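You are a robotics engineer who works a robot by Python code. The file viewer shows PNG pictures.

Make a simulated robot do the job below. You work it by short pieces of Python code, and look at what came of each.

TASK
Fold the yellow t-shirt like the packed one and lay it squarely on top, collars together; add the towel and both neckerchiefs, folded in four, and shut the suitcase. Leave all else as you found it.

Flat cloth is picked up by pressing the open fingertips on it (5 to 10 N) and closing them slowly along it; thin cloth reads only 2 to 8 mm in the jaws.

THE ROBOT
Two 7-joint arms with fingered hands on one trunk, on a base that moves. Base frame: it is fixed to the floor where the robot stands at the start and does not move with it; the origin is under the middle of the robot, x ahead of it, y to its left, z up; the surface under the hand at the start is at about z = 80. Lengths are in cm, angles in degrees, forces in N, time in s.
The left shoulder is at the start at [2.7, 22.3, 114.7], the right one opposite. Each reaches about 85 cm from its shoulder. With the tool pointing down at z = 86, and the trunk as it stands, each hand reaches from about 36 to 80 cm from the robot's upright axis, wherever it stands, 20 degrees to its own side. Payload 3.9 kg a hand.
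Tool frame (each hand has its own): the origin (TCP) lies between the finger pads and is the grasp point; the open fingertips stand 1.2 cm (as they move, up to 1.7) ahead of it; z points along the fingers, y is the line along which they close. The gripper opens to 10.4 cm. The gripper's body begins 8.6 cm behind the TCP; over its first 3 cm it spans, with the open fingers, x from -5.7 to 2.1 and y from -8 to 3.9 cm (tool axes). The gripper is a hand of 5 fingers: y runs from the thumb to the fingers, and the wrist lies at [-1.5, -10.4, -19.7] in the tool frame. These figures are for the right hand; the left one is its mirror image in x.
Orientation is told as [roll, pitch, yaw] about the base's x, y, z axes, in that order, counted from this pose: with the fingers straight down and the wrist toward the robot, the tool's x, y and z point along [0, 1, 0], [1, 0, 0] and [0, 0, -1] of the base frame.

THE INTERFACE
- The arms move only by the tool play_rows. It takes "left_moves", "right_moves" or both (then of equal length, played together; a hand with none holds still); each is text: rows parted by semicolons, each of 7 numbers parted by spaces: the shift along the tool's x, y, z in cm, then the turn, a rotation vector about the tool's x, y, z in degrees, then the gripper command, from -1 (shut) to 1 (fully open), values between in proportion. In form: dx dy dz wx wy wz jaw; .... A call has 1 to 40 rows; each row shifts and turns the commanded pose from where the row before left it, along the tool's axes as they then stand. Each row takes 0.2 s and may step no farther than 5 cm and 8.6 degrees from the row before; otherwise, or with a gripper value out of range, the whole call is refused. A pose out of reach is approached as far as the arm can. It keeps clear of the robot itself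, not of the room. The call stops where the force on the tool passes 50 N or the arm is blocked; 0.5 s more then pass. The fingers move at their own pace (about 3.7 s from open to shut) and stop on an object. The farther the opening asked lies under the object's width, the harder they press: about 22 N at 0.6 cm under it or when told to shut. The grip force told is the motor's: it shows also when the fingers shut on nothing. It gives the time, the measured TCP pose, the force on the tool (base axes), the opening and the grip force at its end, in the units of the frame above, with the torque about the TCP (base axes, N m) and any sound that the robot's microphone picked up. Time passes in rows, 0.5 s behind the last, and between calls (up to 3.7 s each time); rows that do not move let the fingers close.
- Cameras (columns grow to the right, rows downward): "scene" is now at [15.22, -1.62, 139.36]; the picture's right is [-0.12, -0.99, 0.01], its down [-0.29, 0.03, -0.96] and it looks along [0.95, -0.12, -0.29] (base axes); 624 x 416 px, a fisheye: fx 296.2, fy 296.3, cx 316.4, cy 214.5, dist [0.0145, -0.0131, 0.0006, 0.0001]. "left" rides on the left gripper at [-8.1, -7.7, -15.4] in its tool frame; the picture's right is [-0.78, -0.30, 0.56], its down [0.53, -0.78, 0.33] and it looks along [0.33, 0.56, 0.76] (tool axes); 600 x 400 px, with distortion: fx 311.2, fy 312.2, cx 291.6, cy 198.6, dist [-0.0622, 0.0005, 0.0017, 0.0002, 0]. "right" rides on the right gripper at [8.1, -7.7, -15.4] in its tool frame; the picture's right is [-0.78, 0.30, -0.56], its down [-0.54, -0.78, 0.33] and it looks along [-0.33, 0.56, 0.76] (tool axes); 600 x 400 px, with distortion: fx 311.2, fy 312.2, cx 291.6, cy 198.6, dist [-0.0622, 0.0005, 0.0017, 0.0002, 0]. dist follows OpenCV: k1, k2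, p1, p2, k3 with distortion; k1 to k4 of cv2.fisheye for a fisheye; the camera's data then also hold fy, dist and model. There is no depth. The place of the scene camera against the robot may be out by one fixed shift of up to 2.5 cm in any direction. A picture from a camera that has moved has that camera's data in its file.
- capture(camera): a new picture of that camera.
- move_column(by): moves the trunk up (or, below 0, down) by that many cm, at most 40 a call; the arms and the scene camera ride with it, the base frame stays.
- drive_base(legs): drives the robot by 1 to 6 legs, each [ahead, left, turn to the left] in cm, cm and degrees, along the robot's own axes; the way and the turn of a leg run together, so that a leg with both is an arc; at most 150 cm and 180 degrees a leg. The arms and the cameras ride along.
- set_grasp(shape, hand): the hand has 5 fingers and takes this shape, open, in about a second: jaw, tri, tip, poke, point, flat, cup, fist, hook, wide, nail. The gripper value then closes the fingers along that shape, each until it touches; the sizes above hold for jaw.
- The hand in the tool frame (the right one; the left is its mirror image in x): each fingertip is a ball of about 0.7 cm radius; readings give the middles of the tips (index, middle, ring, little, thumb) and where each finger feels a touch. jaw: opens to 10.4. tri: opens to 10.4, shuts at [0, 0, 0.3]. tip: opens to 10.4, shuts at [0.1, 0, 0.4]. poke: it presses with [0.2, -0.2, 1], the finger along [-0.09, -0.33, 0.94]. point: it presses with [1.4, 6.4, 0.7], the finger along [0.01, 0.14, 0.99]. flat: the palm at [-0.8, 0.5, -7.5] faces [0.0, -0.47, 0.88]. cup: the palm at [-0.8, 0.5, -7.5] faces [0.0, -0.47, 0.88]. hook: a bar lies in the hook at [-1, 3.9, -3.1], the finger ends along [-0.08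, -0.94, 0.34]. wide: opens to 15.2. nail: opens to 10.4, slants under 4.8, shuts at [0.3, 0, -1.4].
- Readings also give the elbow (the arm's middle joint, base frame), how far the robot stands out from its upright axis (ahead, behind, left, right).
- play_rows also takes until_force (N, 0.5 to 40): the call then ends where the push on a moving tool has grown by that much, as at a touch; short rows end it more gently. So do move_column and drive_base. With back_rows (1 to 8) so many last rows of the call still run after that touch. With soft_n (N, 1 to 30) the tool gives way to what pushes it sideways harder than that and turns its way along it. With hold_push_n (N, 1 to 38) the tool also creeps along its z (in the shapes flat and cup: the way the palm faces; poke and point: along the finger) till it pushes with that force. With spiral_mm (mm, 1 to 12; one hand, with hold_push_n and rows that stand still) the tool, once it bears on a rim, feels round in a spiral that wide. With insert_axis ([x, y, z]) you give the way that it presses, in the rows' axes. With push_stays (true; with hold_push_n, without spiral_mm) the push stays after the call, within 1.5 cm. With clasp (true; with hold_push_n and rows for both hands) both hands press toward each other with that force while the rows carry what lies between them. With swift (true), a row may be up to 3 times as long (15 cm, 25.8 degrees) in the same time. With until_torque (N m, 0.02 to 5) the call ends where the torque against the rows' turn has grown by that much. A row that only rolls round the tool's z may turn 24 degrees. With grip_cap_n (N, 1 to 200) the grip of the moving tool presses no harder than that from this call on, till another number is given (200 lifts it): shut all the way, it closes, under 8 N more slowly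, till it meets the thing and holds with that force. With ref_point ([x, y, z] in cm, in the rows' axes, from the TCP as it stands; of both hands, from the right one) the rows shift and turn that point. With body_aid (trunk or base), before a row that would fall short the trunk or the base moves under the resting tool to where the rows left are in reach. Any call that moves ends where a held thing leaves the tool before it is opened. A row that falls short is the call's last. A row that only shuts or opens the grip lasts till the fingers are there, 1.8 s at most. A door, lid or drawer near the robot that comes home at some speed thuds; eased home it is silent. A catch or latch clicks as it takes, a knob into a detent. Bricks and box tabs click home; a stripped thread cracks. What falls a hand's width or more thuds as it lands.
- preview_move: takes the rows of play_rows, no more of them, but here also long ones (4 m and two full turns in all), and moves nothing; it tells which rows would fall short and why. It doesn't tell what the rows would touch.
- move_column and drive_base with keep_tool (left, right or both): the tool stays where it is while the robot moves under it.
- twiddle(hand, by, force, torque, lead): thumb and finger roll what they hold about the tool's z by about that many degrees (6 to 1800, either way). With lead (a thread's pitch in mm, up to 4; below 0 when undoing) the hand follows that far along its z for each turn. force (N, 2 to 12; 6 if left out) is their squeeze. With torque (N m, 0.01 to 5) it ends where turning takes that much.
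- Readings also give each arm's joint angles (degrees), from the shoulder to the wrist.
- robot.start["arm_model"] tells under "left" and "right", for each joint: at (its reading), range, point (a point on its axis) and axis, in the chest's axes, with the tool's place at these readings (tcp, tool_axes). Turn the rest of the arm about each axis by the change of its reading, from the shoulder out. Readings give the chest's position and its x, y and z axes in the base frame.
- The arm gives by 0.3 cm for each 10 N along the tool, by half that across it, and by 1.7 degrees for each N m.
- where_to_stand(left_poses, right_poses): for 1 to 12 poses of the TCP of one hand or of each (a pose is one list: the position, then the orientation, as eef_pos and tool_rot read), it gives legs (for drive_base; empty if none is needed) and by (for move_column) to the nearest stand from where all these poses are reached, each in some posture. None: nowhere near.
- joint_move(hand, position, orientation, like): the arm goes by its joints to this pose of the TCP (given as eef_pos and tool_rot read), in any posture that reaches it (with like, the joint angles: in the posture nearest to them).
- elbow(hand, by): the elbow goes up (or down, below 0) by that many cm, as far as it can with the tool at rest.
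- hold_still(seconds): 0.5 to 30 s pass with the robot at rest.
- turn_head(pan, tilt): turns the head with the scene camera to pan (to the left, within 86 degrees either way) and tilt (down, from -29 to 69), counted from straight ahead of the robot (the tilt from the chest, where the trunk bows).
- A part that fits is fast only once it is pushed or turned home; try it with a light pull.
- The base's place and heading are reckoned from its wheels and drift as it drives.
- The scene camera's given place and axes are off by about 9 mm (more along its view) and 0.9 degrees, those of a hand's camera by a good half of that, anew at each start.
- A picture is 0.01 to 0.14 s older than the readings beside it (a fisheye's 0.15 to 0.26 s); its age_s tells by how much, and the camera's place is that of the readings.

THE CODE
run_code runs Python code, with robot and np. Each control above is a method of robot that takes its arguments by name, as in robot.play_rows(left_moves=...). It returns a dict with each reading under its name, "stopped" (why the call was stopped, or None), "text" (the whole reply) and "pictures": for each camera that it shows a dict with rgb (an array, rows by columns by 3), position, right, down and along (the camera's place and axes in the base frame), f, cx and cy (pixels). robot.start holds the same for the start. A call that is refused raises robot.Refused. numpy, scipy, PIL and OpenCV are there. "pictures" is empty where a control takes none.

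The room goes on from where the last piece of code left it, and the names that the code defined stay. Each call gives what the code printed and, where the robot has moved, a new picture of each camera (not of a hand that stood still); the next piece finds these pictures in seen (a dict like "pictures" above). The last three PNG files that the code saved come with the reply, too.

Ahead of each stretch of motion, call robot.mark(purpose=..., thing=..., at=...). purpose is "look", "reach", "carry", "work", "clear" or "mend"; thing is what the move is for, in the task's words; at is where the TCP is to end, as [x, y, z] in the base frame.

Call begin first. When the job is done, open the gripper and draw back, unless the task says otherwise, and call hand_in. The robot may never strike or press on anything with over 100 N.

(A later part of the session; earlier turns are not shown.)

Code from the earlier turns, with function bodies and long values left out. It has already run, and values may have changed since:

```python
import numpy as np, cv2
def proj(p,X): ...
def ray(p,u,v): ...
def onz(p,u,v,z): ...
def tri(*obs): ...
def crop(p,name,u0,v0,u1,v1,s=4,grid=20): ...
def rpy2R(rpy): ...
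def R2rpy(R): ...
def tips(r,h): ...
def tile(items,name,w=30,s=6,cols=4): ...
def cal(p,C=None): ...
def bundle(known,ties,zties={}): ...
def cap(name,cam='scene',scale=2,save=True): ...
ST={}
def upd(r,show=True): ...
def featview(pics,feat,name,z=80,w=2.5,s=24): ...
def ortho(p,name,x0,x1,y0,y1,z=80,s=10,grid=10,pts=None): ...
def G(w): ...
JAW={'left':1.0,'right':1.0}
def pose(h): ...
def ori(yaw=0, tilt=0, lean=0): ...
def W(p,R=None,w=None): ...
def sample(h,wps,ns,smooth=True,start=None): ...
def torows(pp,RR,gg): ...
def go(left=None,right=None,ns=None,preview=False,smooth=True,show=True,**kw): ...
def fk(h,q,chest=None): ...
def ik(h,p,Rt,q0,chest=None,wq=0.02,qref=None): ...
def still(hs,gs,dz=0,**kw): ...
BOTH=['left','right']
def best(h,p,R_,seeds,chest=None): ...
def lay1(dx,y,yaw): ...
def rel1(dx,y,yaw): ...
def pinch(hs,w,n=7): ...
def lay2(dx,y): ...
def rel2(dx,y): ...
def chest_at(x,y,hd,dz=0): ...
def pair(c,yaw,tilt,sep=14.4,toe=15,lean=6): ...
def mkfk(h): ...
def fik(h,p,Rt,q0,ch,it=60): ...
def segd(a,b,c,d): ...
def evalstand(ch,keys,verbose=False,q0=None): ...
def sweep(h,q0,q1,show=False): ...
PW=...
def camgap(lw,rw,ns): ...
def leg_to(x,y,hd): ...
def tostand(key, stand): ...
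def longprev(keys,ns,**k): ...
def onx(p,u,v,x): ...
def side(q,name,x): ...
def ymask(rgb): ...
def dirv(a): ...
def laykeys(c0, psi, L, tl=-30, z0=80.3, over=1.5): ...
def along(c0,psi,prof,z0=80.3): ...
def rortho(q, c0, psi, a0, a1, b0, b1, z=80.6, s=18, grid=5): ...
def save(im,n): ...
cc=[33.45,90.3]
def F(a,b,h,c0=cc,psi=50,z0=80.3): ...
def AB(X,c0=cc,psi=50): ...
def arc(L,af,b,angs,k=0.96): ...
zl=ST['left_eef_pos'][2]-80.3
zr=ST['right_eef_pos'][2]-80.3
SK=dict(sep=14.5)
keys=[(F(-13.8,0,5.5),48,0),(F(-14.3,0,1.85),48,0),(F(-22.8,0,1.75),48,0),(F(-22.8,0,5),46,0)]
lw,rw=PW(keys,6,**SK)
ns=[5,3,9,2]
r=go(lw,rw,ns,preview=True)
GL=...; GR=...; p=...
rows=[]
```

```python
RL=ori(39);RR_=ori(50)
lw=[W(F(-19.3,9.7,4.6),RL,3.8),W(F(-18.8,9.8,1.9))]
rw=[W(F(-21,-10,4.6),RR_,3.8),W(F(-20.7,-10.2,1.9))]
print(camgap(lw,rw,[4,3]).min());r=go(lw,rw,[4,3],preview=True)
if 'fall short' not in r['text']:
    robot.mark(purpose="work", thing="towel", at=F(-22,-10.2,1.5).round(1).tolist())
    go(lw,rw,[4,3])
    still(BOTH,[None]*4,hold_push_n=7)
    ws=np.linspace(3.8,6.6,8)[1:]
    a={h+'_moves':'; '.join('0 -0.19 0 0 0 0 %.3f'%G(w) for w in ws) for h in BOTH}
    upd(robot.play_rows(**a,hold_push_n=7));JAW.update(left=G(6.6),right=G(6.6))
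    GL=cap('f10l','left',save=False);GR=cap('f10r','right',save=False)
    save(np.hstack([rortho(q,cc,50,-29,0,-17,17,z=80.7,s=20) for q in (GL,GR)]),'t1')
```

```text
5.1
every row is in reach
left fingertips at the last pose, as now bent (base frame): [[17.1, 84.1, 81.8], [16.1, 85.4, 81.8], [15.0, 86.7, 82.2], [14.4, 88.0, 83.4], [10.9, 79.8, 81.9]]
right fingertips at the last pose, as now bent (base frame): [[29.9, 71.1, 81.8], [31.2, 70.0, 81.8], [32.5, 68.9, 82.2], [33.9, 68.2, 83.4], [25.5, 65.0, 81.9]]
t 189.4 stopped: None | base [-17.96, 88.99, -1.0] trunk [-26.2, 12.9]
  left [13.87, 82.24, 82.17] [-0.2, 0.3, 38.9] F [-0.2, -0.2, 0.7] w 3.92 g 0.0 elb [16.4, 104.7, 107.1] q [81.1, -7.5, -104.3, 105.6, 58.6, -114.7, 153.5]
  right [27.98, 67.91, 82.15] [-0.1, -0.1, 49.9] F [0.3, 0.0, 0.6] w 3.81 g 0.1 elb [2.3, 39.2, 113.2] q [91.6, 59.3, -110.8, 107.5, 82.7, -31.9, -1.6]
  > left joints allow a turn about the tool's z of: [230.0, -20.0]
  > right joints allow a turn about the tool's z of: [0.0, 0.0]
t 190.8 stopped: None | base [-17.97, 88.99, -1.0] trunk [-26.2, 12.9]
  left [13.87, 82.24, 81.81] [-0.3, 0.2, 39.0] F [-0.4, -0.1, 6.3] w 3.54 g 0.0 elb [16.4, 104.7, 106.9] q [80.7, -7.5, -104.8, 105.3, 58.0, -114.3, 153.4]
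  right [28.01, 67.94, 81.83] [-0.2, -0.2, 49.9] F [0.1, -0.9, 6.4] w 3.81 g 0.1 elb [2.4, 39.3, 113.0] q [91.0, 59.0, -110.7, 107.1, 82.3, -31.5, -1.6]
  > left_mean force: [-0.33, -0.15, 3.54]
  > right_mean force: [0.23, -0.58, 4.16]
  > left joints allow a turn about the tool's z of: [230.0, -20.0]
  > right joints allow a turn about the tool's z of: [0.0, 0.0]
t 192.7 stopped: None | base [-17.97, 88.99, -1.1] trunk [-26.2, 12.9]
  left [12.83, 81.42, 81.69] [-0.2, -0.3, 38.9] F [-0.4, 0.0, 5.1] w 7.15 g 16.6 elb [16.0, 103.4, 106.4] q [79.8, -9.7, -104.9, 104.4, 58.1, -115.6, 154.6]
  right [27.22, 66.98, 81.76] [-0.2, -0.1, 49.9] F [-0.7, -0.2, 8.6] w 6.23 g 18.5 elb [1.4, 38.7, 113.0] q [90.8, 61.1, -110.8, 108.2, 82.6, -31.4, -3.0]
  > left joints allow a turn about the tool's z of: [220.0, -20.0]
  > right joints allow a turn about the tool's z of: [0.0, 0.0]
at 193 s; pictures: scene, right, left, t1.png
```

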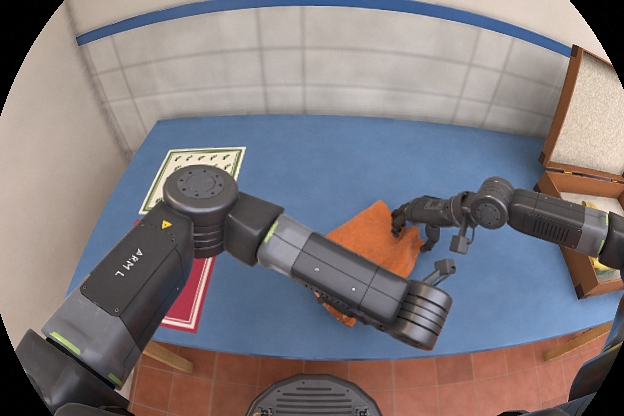

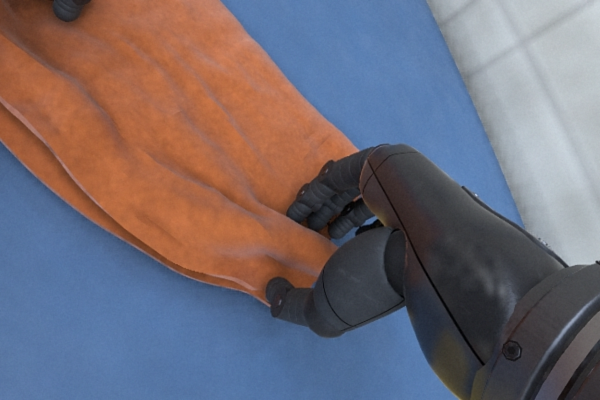

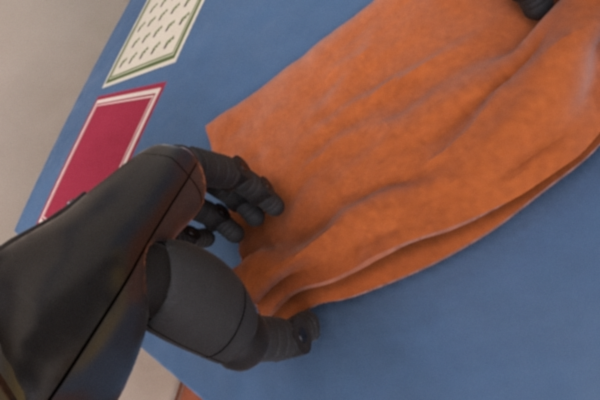

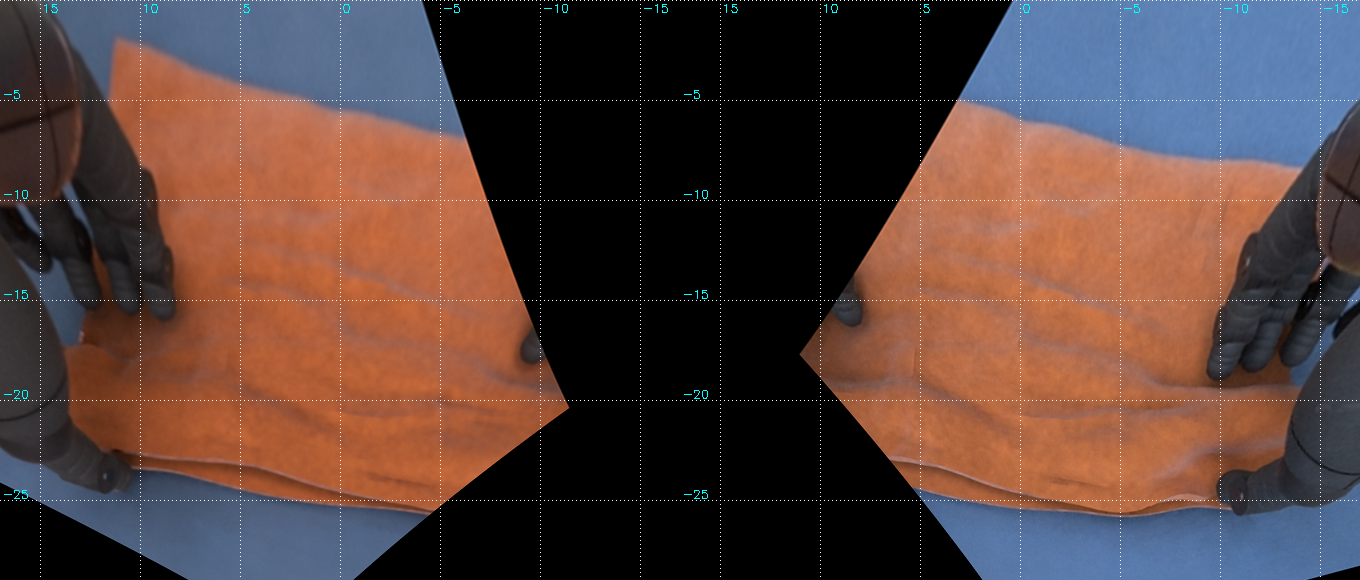

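```python
robot.mark(purpose="reach", thing="towel", at=[27,70,93])
pl,_=pose('left');pr,_=pose('right')
lw=[W(pl+[0,0,3],None,6.8),W([22,92,94],ori(-10),7)]
rw=[W(pr+[0,0,3],None,6.8),W([26,66,94],ori(0),7)]
print(camgap(lw,rw,[3,9]).min());r=go(lw,rw,[3,9],preview=True)
if 'fall short' not in r['text']:
    go(lw,rw,[3,9]);p=cap('g0');GL=cap('g0l','left',save=False);GR=cap('g0r','right',save=False)
    c2=F(-15,-1,0)[:2]
    save(np.hstack([rortho(q,c2,-50,-18,18,-15,15,z=80.7,s=17) for q in (GL,GR,p)]),'t1');print(c2)
```

```text
5.8
every row is in reach
left fingertips at the last pose, as now bent (base frame): [[25.2, 90.9, 93.2], [26.1, 92.4, 93.3], [26.3, 94.1, 93.6], [26.8, 95.6, 94.8], [20.2, 92.3, 93.6]]
right fingertips at the last pose, as now bent (base frame): [[28.5, 66.5, 93.3], [28.9, 64.8, 93.3], [29.2, 63.1, 93.6], [29.3, 61.6, 94.8], [24.5, 66.0, 93.6]]
t 196.2 stopped: None | base [-17.97, 88.99, -1.0] trunk [-26.2, 12.9]
  left [22.15, 91.98, 93.65] [-0.4, 0.4, -9.9] F [-0.4, -0.1, 0.0] w 7.0 g 0.0 elb [14.5, 125.1, 119.5] q [103.8, 29.2, -102.7, 127.9, 55.1, -79.6, 96.1]
  right [25.92, 65.87, 93.62] [0.0, -0.1, 0.1] F [0.2, 0.2, 0.1] w 6.89 g 0.1 elb [0.5, 38.2, 116.3] q [100.4, 63.0, -100.4, 128.6, 54.6, -70.5, 72.1]
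  > left joints allow a turn about the tool's z of: [240.0, -90.0]
  > right joints allow a turn about the tool's z of: [110.0, -220.0]
[24.57 78.17]
at 196 s; pictures: scene, right, left, g0.png, t1.png
```

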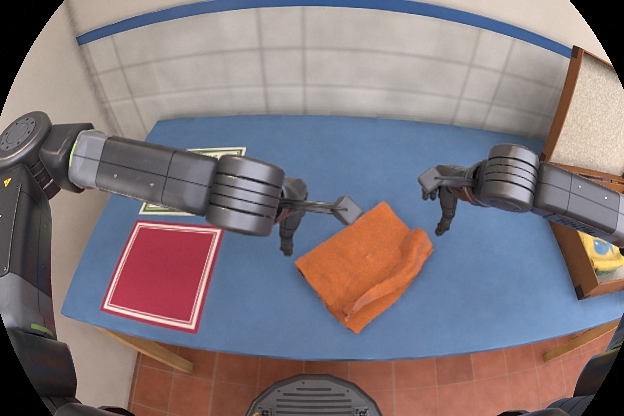

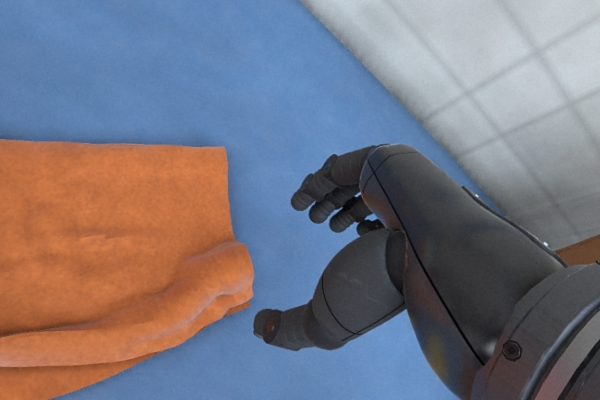

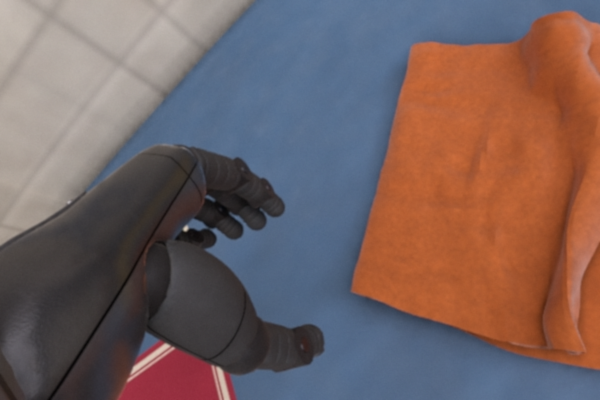

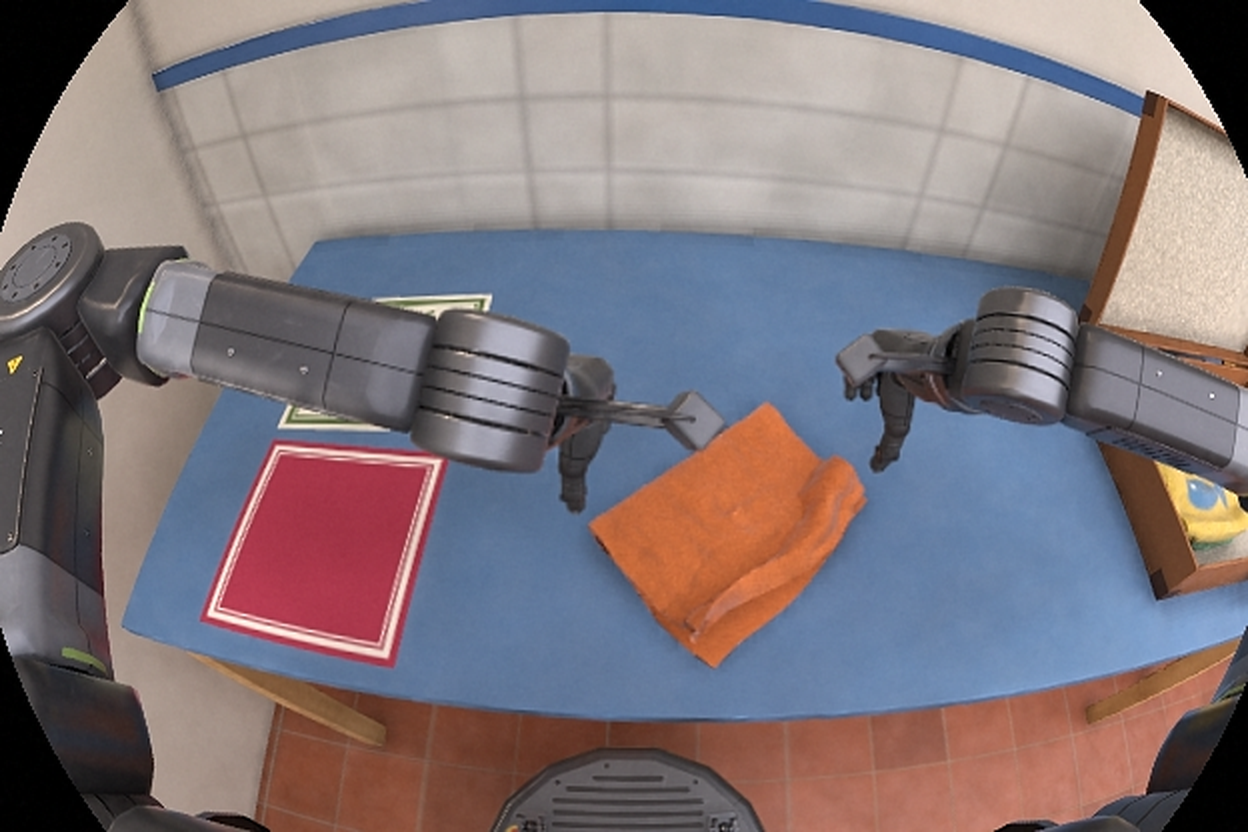

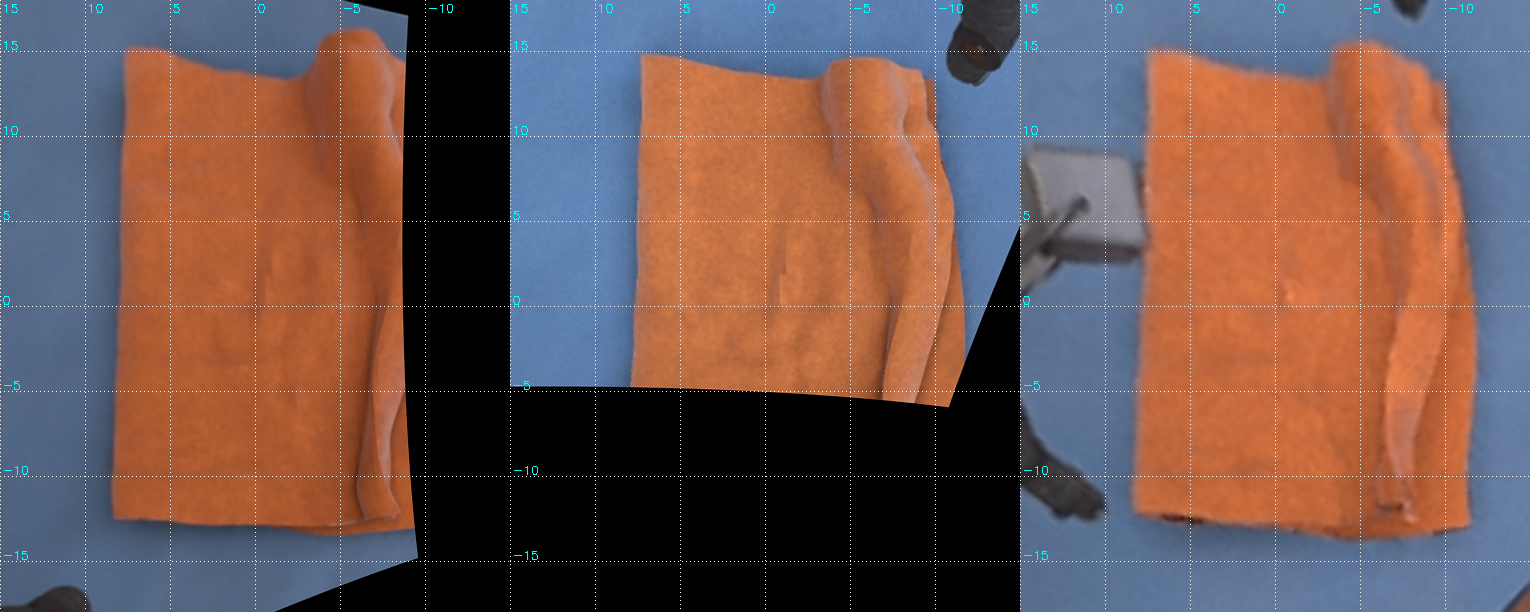

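```python
crop(GR,'c1',0,200,280,400,s=4,grid=0)
crop(GL,'c2',440,0,600,400,s=3,grid=0)
crop(p,'c3',285,190,445,345,s=7,grid=0)
```

```text
at 196 s; pictures: c1.png, c2.png, c3.png
```

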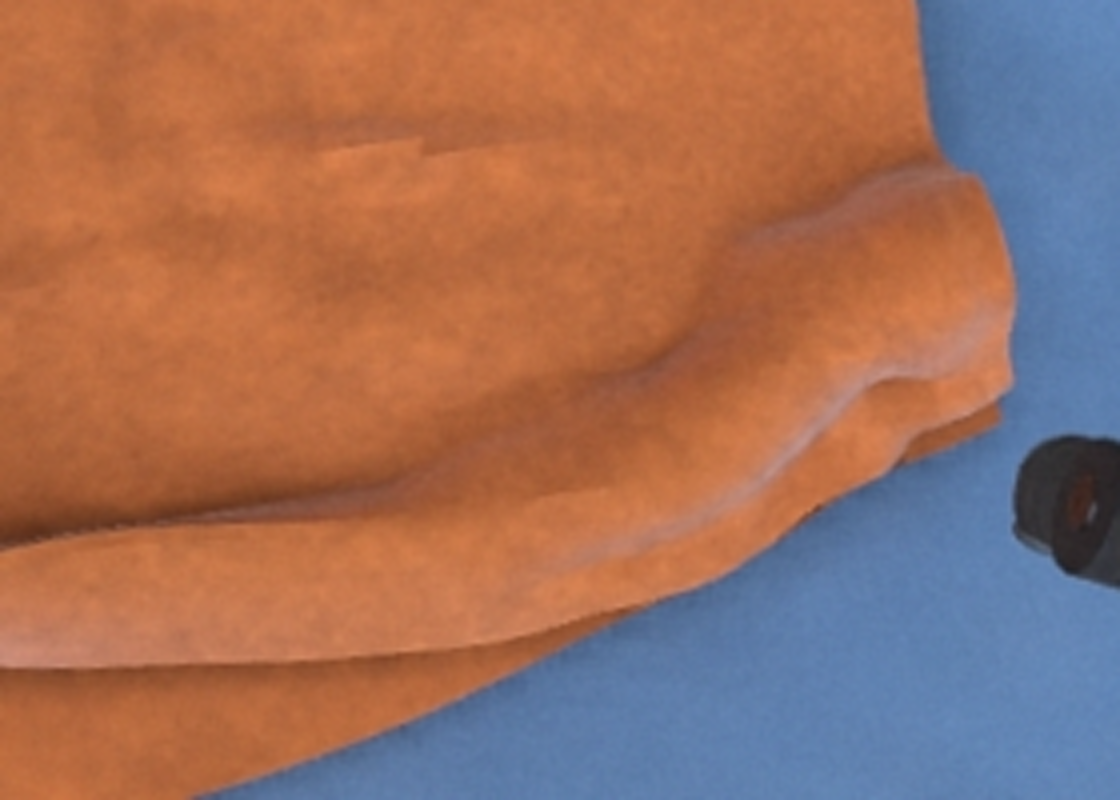

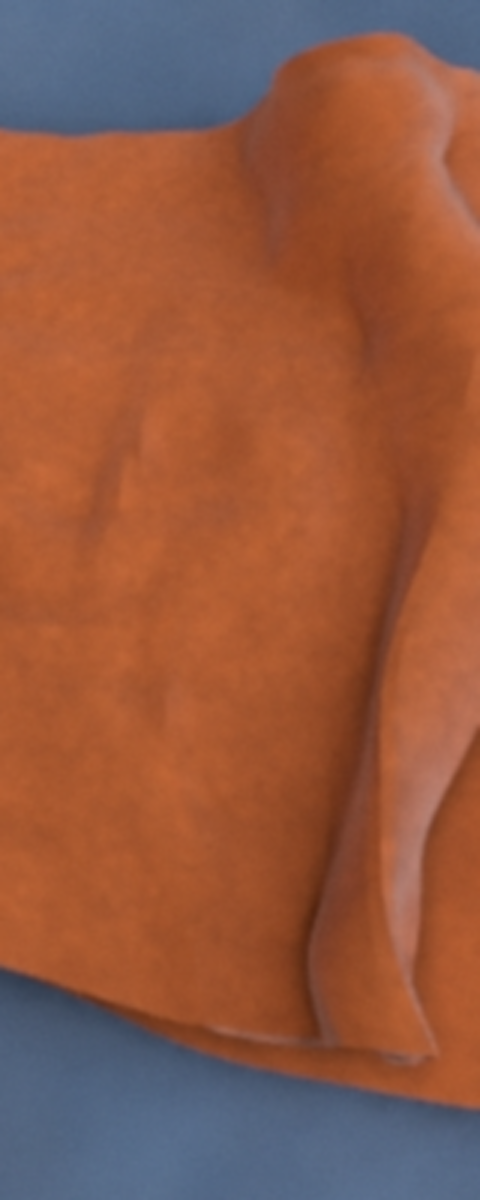

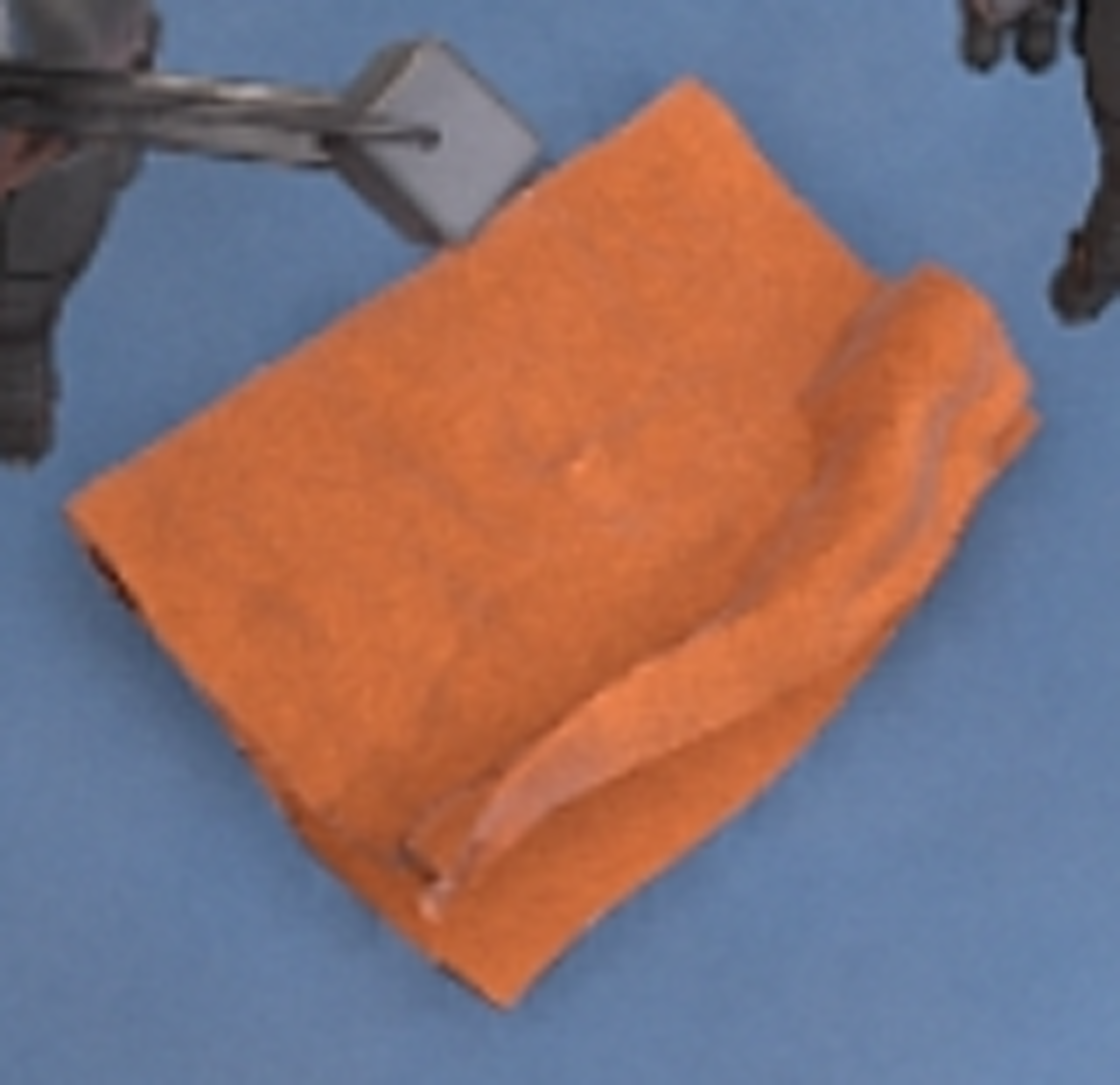

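```python
robot.mark(purpose="mend", thing="towel", at=[14,84,93.6])
upd(robot.drive_base(legs=[leg_to(-26,81,0)]))
p=cap('g1',save=False);GL=cap('g1l','left',save=False);GR=cap('g1r','right',save=False)
save(np.hstack([rortho(q,c2,-50,-18,18,-15,15,z=80.7,s=17) for q in (GL,GR,p)]),'t1')
```

```text
t 198.1 stopped: None | base [-25.86, 81.2, -0.3] trunk [-26.3, 12.8]
  left [13.99, 84.66, 93.67] [-0.3, 0.2, -9.0] F [-0.1, 0.1, 0.0] w 7.0 g 0.0 elb [5.8, 117.6, 119.5] q [103.9, 29.2, -102.8, 128.1, 55.0, -79.7, 96.1]
  right [18.2, 58.57, 93.62] [0.0, 0.0, 1.2] F [0.0, 0.2, 0.2] w 6.89 g 0.1 elb [-6.8, 30.4, 116.3] q [100.4, 62.9, -100.5, 128.5, 54.6, -70.4, 72.0]
at 198 s; pictures: scene, right, left, t1.png
```

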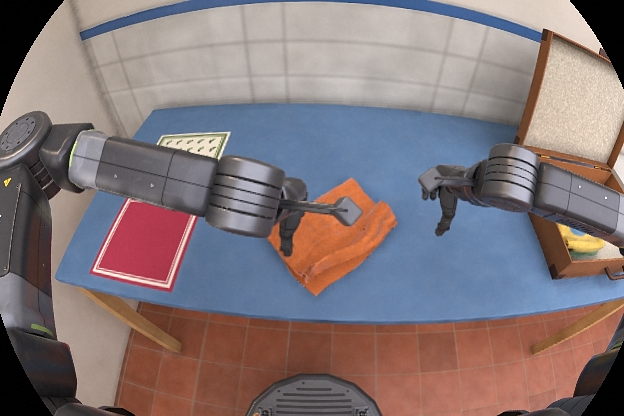

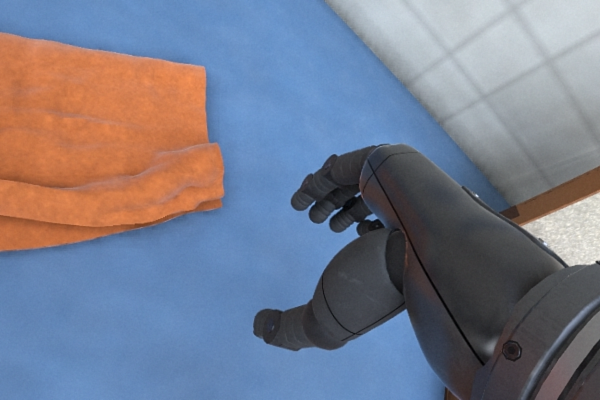

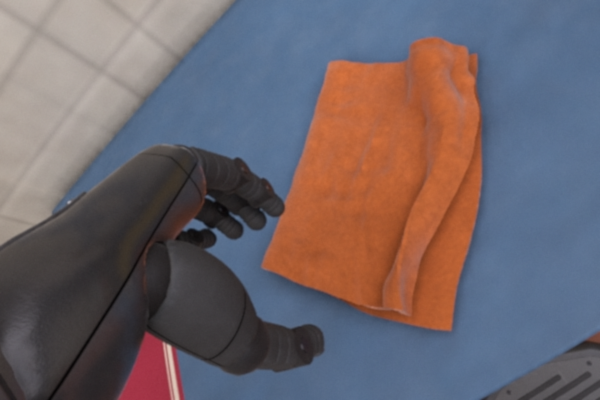

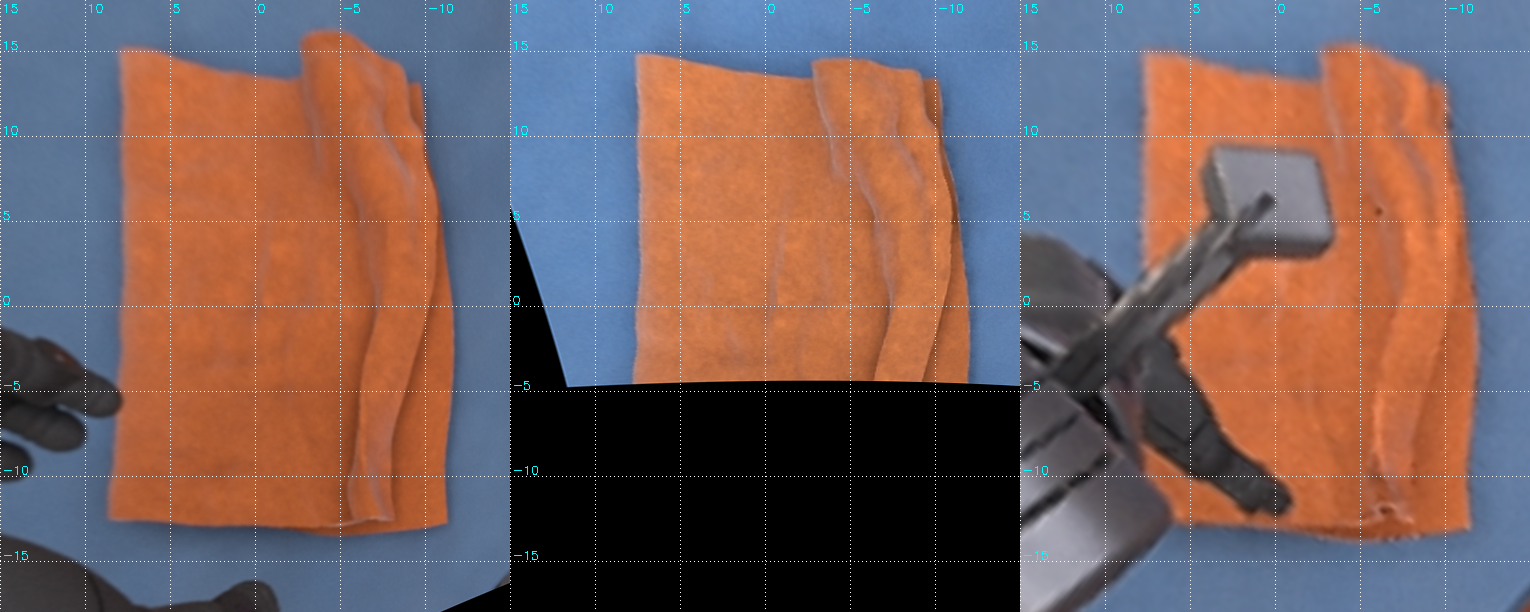

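```python
def T2(A_,B_,z): return F(A_,B_,z-80.3,c2,-50)
T2K=dict(sep=15.3,toe=12,lean=5)
pk=pair(T2(0.9,-2.3,82.4),-52.5,0,**T2K)
Rs=ori(38,-8,0)
lw=[W(pk['left'][0]+[0,0,5],pk['left'][1],7),W(pk['left'][0])]
rw=[W(T2(10,-9,89),Rs,8.5),W(T2(9.6,-6.2,86.5))]
print(camgap(lw,rw,[9,3]).min());r=go(lw,rw,[9,3],preview=True)
if 'fall short' not in r['text']:
    robot.mark(purpose="mend", thing="towel", at=T2(9.6,-18,83).round(1).tolist())
    go(lw,rw,[9,3])
    still(['left'],[None]*5,hold_push_n=6,push_stays=True)
    rw=[W(T2(9.6,-6.2,83.05)),W(T2(9.6,-18,83.0)),W(T2(8,-18.5,87))]
    r=go(None,rw,[3,16,3],preview=True)
    if 'fall short' not in r['text']:
        go(None,rw,[3,16,3])
        p=cap('g2',save=False);GL=cap('g2l','left',save=False);GR=cap('g2r','right',save=False)
        save(np.hstack([rortho(q,c2,-50,-18,18,-17,13,z=80.7,s=17) for q in (GL,GR,p)]),'t1')
```

```text
12.0
every row is in reach
left fingertips at the last pose, as now bent (base frame): [[30.7, 76.6, 82.2], [32.1, 77.4, 82.0], [33.8, 78.0, 82.3], [35.0, 78.9, 83.4], [27.5, 84.5, 82.1]]
right fingertips at the last pose, as now bent (base frame): [[28.8, 69.8, 85.5], [29.8, 68.4, 85.5], [30.9, 67.1, 85.9], [32.1, 66.1, 87.1], [22.5, 64.2, 86.8]]
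t 201.1 stopped: None | base [-25.86, 81.21, -0.3] trunk [-26.3, 12.8]
  left [29.36, 80.62, 82.43] [-4.9, -1.0, -64.3] F [-0.4, 0.0, 0.0] w 7.0 g 0.1 elb [7.3, 113.5, 108.8] q [83.0, 21.6, -96.3, 71.5, 101.7, -42.0, -21.1]
  right [25.99, 66.81, 86.5] [-0.1, 7.8, 38.0] F [-0.1, -0.1, -0.1] w 8.47 g 0.0 elb [2.1, 38.0, 114.2] q [93.4, 42.6, -102.5, 97.4, 77.4, -50.0, 22.0]
  > left joints allow a turn about the tool's z of: [50.0, -150.0]
  > right joints allow a turn about the tool's z of: [180.0, -120.0]
t 202.5 stopped: None | base [-25.86, 81.21, -0.3] trunk [-26.3, 12.8]
  left [29.4, 80.59, 81.77] [-4.8, -1.1, -64.4] F [-1.2, 0.7, 4.5] w 7.0 g 0.1 elb [7.3, 113.3, 108.3] q [82.1, 21.2, -96.1, 70.7, 101.5, -41.7, -21.9]
  right [25.99, 66.82, 86.5] [-0.1, 7.9, 38.0] F [-0.1, 0.0, 0.0] w 8.47 g 0.1 elb [2.1, 38.0, 114.2] q [93.4, 42.6, -102.5, 97.4, 77.4, -50.0, 21.9]
  > left_mean force: [-0.67, 0.27, 2.48]
  > left_still pressing with: 6
  > right_mean force: [-0.07, 0.11, -0.03]
  > left joints allow a turn about the tool's z of: [50.0, -10.0]
every row is in reach
right fingertips at the last pose, as now bent (base frame): [[19.0, 63.6, 85.9], [20.0, 62.3, 85.9], [21.1, 60.9, 86.2], [22.2, 59.9, 87.8], [11.5, 57.0, 87.4]]
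t 207.4 stopped: None | base [-25.86, 81.21, -0.3] trunk [-26.3, 12.8]
  left [29.41, 80.51, 81.72] [-4.7, -1.2, -64.4] F [0.4, 0.1, 5.0] w 4.58 g 0.5 elb [7.3, 113.2, 108.3] q [81.9, 21.1, -96.0, 70.5, 101.5, -41.5, -22.0]
  right [15.5, 60.12, 87.07] [-0.1, 7.8, 38.0] F [0.4, 0.2, -0.3] w 8.4 g 0.1 elb [-7.0, 30.3, 114.6] q [94.9, 63.5, -104.9, 121.2, 70.7, -51.2, 25.9]
  > left_still pressing with: 6
  > right joints allow a turn about the tool's z of: [140.0, -190.0]
at 207 s; pictures: scene, right, left, t1.png
```

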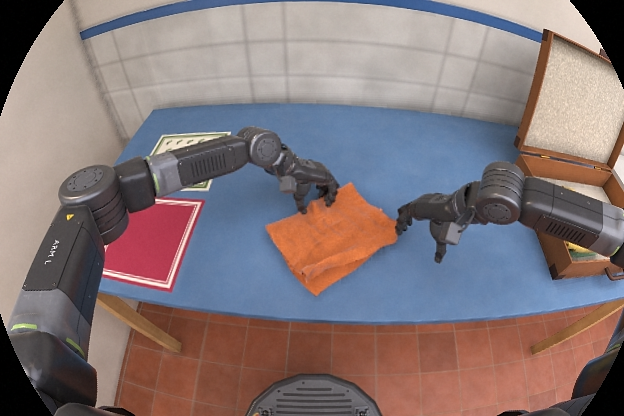

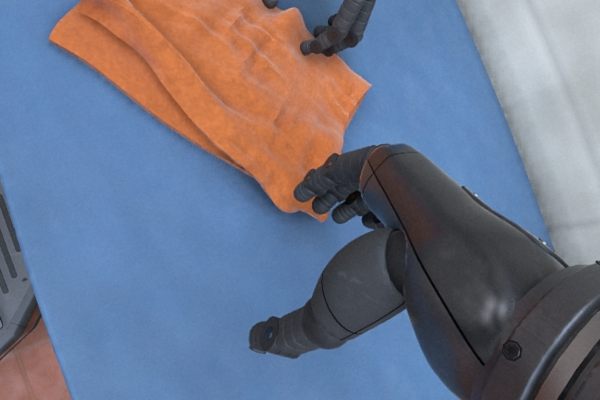

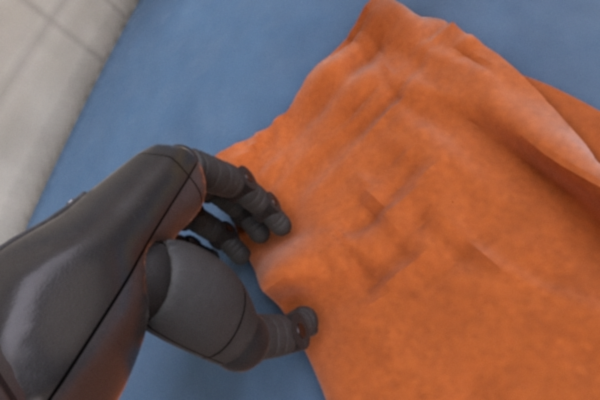

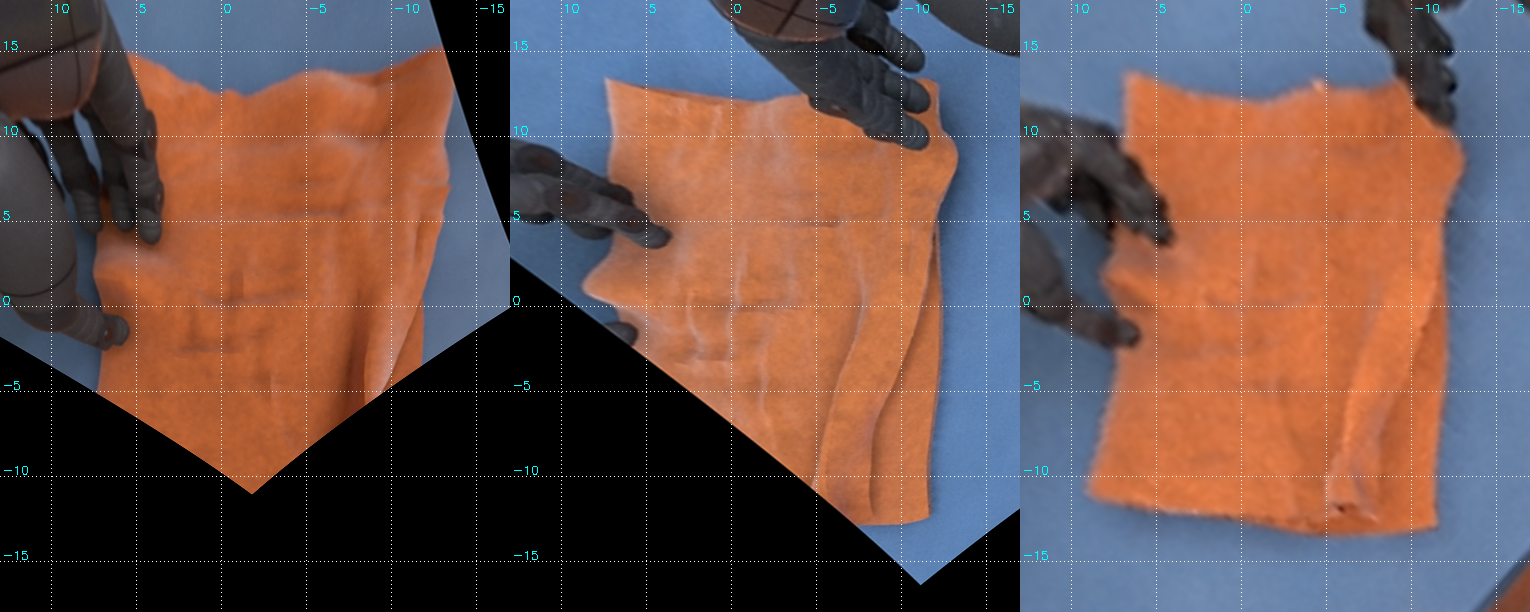

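```python
rw=[W(T2(-2,-13,88)),W(T2(-10.4,-8.2,86)),W(T2(-10.4,-7.8,83.0)),W(T2(-10.4,-17.8,82.95)),W(T2(-9.5,-18,87))]
ns=[5,4,3,14,3]
r=go(None,rw,ns,preview=True)
a=sample('right',rw,ns);pl,Rl=pose('left');print(np.linalg.norm(a[0]+a[1]@np.array([8.1,-7.7,-15.4])-(pl+Rl@[-8.1,-7.7,-15.4]),axis=1).min(),np.linalg.norm(a[0]+a[1]@np.array([0,1,-15])-(pl+Rl@[-8.1,-7.7,-15.4]),axis=1).min())
if 'fall short' not in r['text']:
    robot.mark(purpose="mend", thing="towel", at=T2(-10.4,-17.8,83).round(1).tolist())
    go(None,rw,ns)
    p=cap('g3',save=False);GL=cap('g3l','left',save=False);GR=cap('g3r','right',save=False)
    save(np.hstack([rortho(q,c2,-50,-18,18,-17,13,z=80.7,s=17) for q in (GL,GR,p)]),'t1')
```

```text
every row is in reach
right fingertips at the last pose, as now bent (base frame): [[8.1, 77.3, 85.9], [9.2, 76.0, 85.9], [10.3, 74.7, 86.2], [11.4, 73.7, 87.8], [0.7, 70.8, 87.4]]
17.351654782368986 5.804797334962525
t 213.8 stopped: None | base [-25.86, 81.21, -0.3] trunk [-26.3, 12.8]
  left [29.43, 80.52, 81.69] [-4.8, -1.3, -64.3] F [-0.7, -0.2, 5.7] w 4.49 g 0.1 elb [7.3, 113.2, 108.2] q [81.9, 21.1, -96.0, 70.4, 101.5, -41.5, -22.1]
  right [4.64, 73.89, 86.94] [-0.1, 7.9, 38.0] F [0.2, 0.1, -0.3] w 8.43 g 0.1 elb [2.3, 38.3, 113.0] q [90.8, 41.8, -104.1, 139.9, 49.2, -68.9, 68.5]
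  > left_still pressing with: 6
  > right joints allow a turn about the tool's z of: [100.0, -230.0]
at 214 s; pictures: scene, right, t1.png
```

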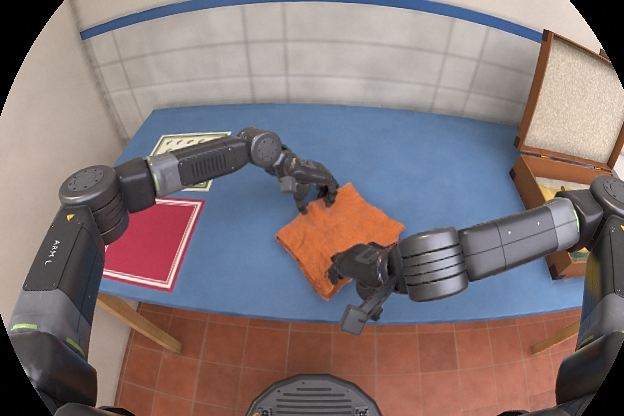

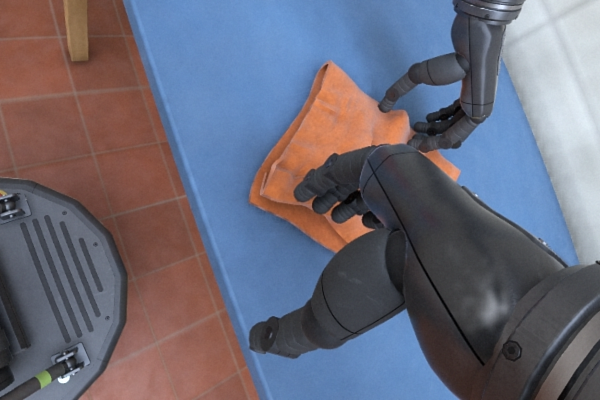

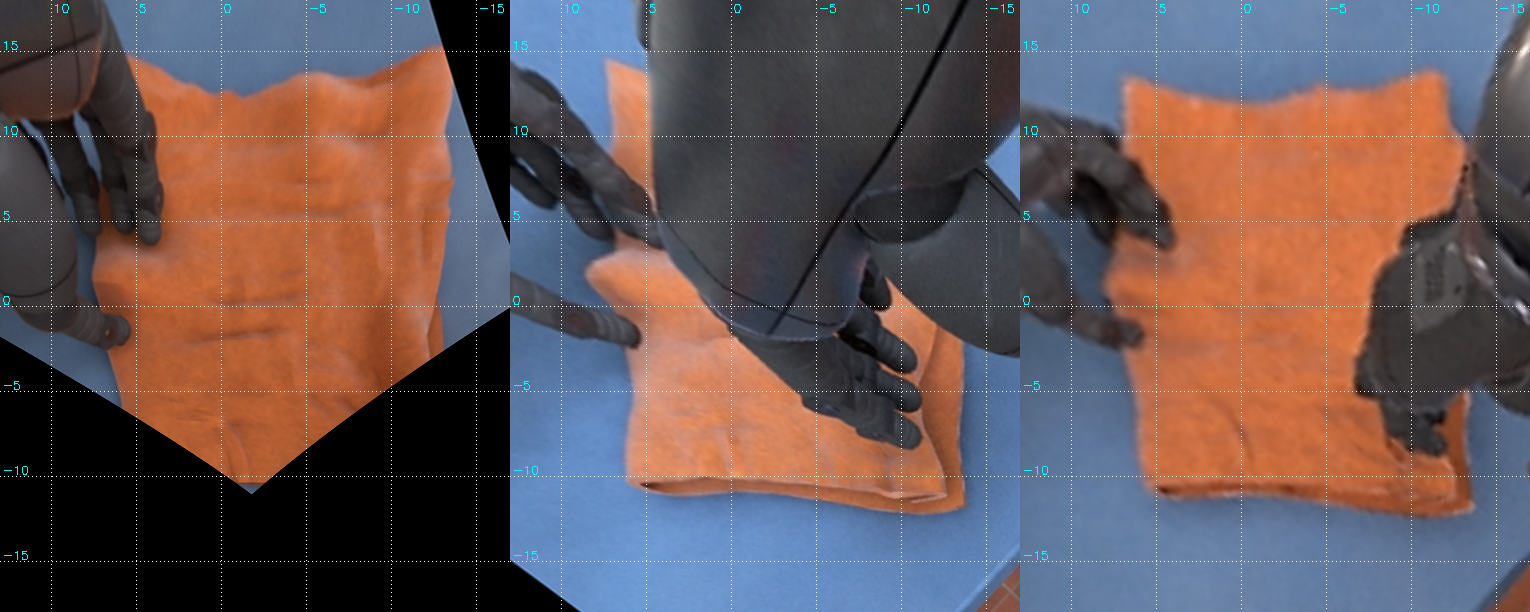

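```python
pk=pair(T2(1.1,-2.3,82.3),-50.7,0,sep=15.2,toe=12,lean=5)
rw=[W(T2(-1,-14,88),ori(-25,-2,3),7),W(pk['right'][0]+[0,0,3],pk['right'][1]),W(pk['right'][0])];ns=[9,3,2]
a=sample('right',rw,ns);print(np.linalg.norm(a[0]+a[1]@np.array([8.1,-7.7,-15.4])-(pl+Rl@[-8.1,-7.7,-15.4]),axis=1))
r=go(None,rw,ns,preview=True)
if 'fall short' not in r['text']:
    robot.mark(purpose="reach", thing="towel", at=pk['right'][0].round(1).tolist())
    go(None,rw,ns)
    still(['right'],[None]*5,hold_push_n=8)
    robot.mark(purpose="work", thing="towel", at=pk['right'][0].round(1).tolist())
    wr=np.r_[np.linspace(7,0,14)[1:],0];wl=np.minimum(wr,ST['left_gripper_width'])
    upd(robot.play_rows(left_moves='; '.join('0 0 0 0 0 0 %.3f'%G(w) for w in wl),right_moves='; '.join('0 0 0 0 0 0 %.3f'%G(w) for w in wr),hold_push_n=8));JAW.update(left=-1,right=-1)
    p=cap('g4')
```

```text
[26.37 25.6  24.59 23.34 21.9  20.28 18.54 16.72 14.85 13.02 10.95  8.37
  6.54  5.9   5.48]
every row is in reach
right fingertips at the last pose, as now bent (base frame): [[21.9, 68.4, 82.1], [20.9, 67.0, 81.9], [19.9, 65.8, 82.2], [18.8, 64.4, 83.5], [13.8, 74.2, 81.9]]
t 217.2 stopped: None | base [-25.86, 81.21, -0.3] trunk [-26.3, 12.8]
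  left [29.41, 80.52, 81.69] [-4.7, -1.3, -64.3] F [-0.1, -0.5, 5.7] w 4.49 g 0.3 elb [7.3, 113.3, 108.2] q [82.1, 21.2, -96.1, 70.8, 101.3, -41.4, -21.6]
  right [17.7, 71.04, 82.33] [4.9, -0.9, -38.9] F [0.2, -0.2, 0.4] w 6.97 g 0.1 elb [5.8, 45.5, 107.0] q [79.5, 27.1, -99.6, 115.6, 39.7, -102.7, 130.2]
  > left_still pressing with: 6
  > right joints allow a turn about the tool's z of: [50.0, -100.0]
t 218.6 stopped: None | base [-25.86, 81.21, -0.3] trunk [-26.3, 12.8]
  left [29.39, 80.53, 81.69] [-4.7, -1.3, -64.3] F [0.1, -0.5, 5.6] w 4.47 g 0.7 elb [7.3, 113.3, 108.1] q [82.0, 21.1, -96.0, 70.6, 101.3, -41.5, -21.8]
  right [17.72, 71.1, 81.8] [4.9, -0.8, -38.8] F [-1.0, -1.1, 7.5] w 6.91 g 0.0 elb [5.7, 45.6, 106.7] q [78.9, 27.0, -99.8, 114.9, 39.1, -102.0, 130.1]
  > left_mean force: [0.04, -0.47, 5.57]
  > left_still pressing with: 6
  > right_mean force: [-0.27, -0.86, 4.58]
  > right joints allow a turn about the tool's z of: [50.0, -100.0]
t 224.8 stopped: None | base [-25.86, 81.21, -0.3] trunk [-26.3, 12.8]
  left [29.36, 80.35, 81.62] [-4.8, -1.7, -64.4] F [-1.2, -2.3, 8.8] w 1.56 g 21.7 elb [7.3, 113.2, 107.9] q [81.6, 21.1, -95.7, 70.5, 101.4, -41.2, -22.2]
  right [17.85, 71.17, 81.71] [5.1, -1.3, -38.8] F [2.3, 0.1, 8.3] w 1.5 g 21.5 elb [5.7, 45.7, 106.51] q [78.6, 26.8, -99.9, 114.7, 38.3, -102.2, 130.2]
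  > left_mean force: [-1.14, -0.71, 7.86]
  > right_mean force: [1.17, -0.12, 7.72]
  > left joints allow a turn about the tool's z of: [50.0, -10.0]
  > right joints allow a turn about the tool's z of: [50.0, -100.0]
at 225 s; pictures: scene, right, left, g4.png
```

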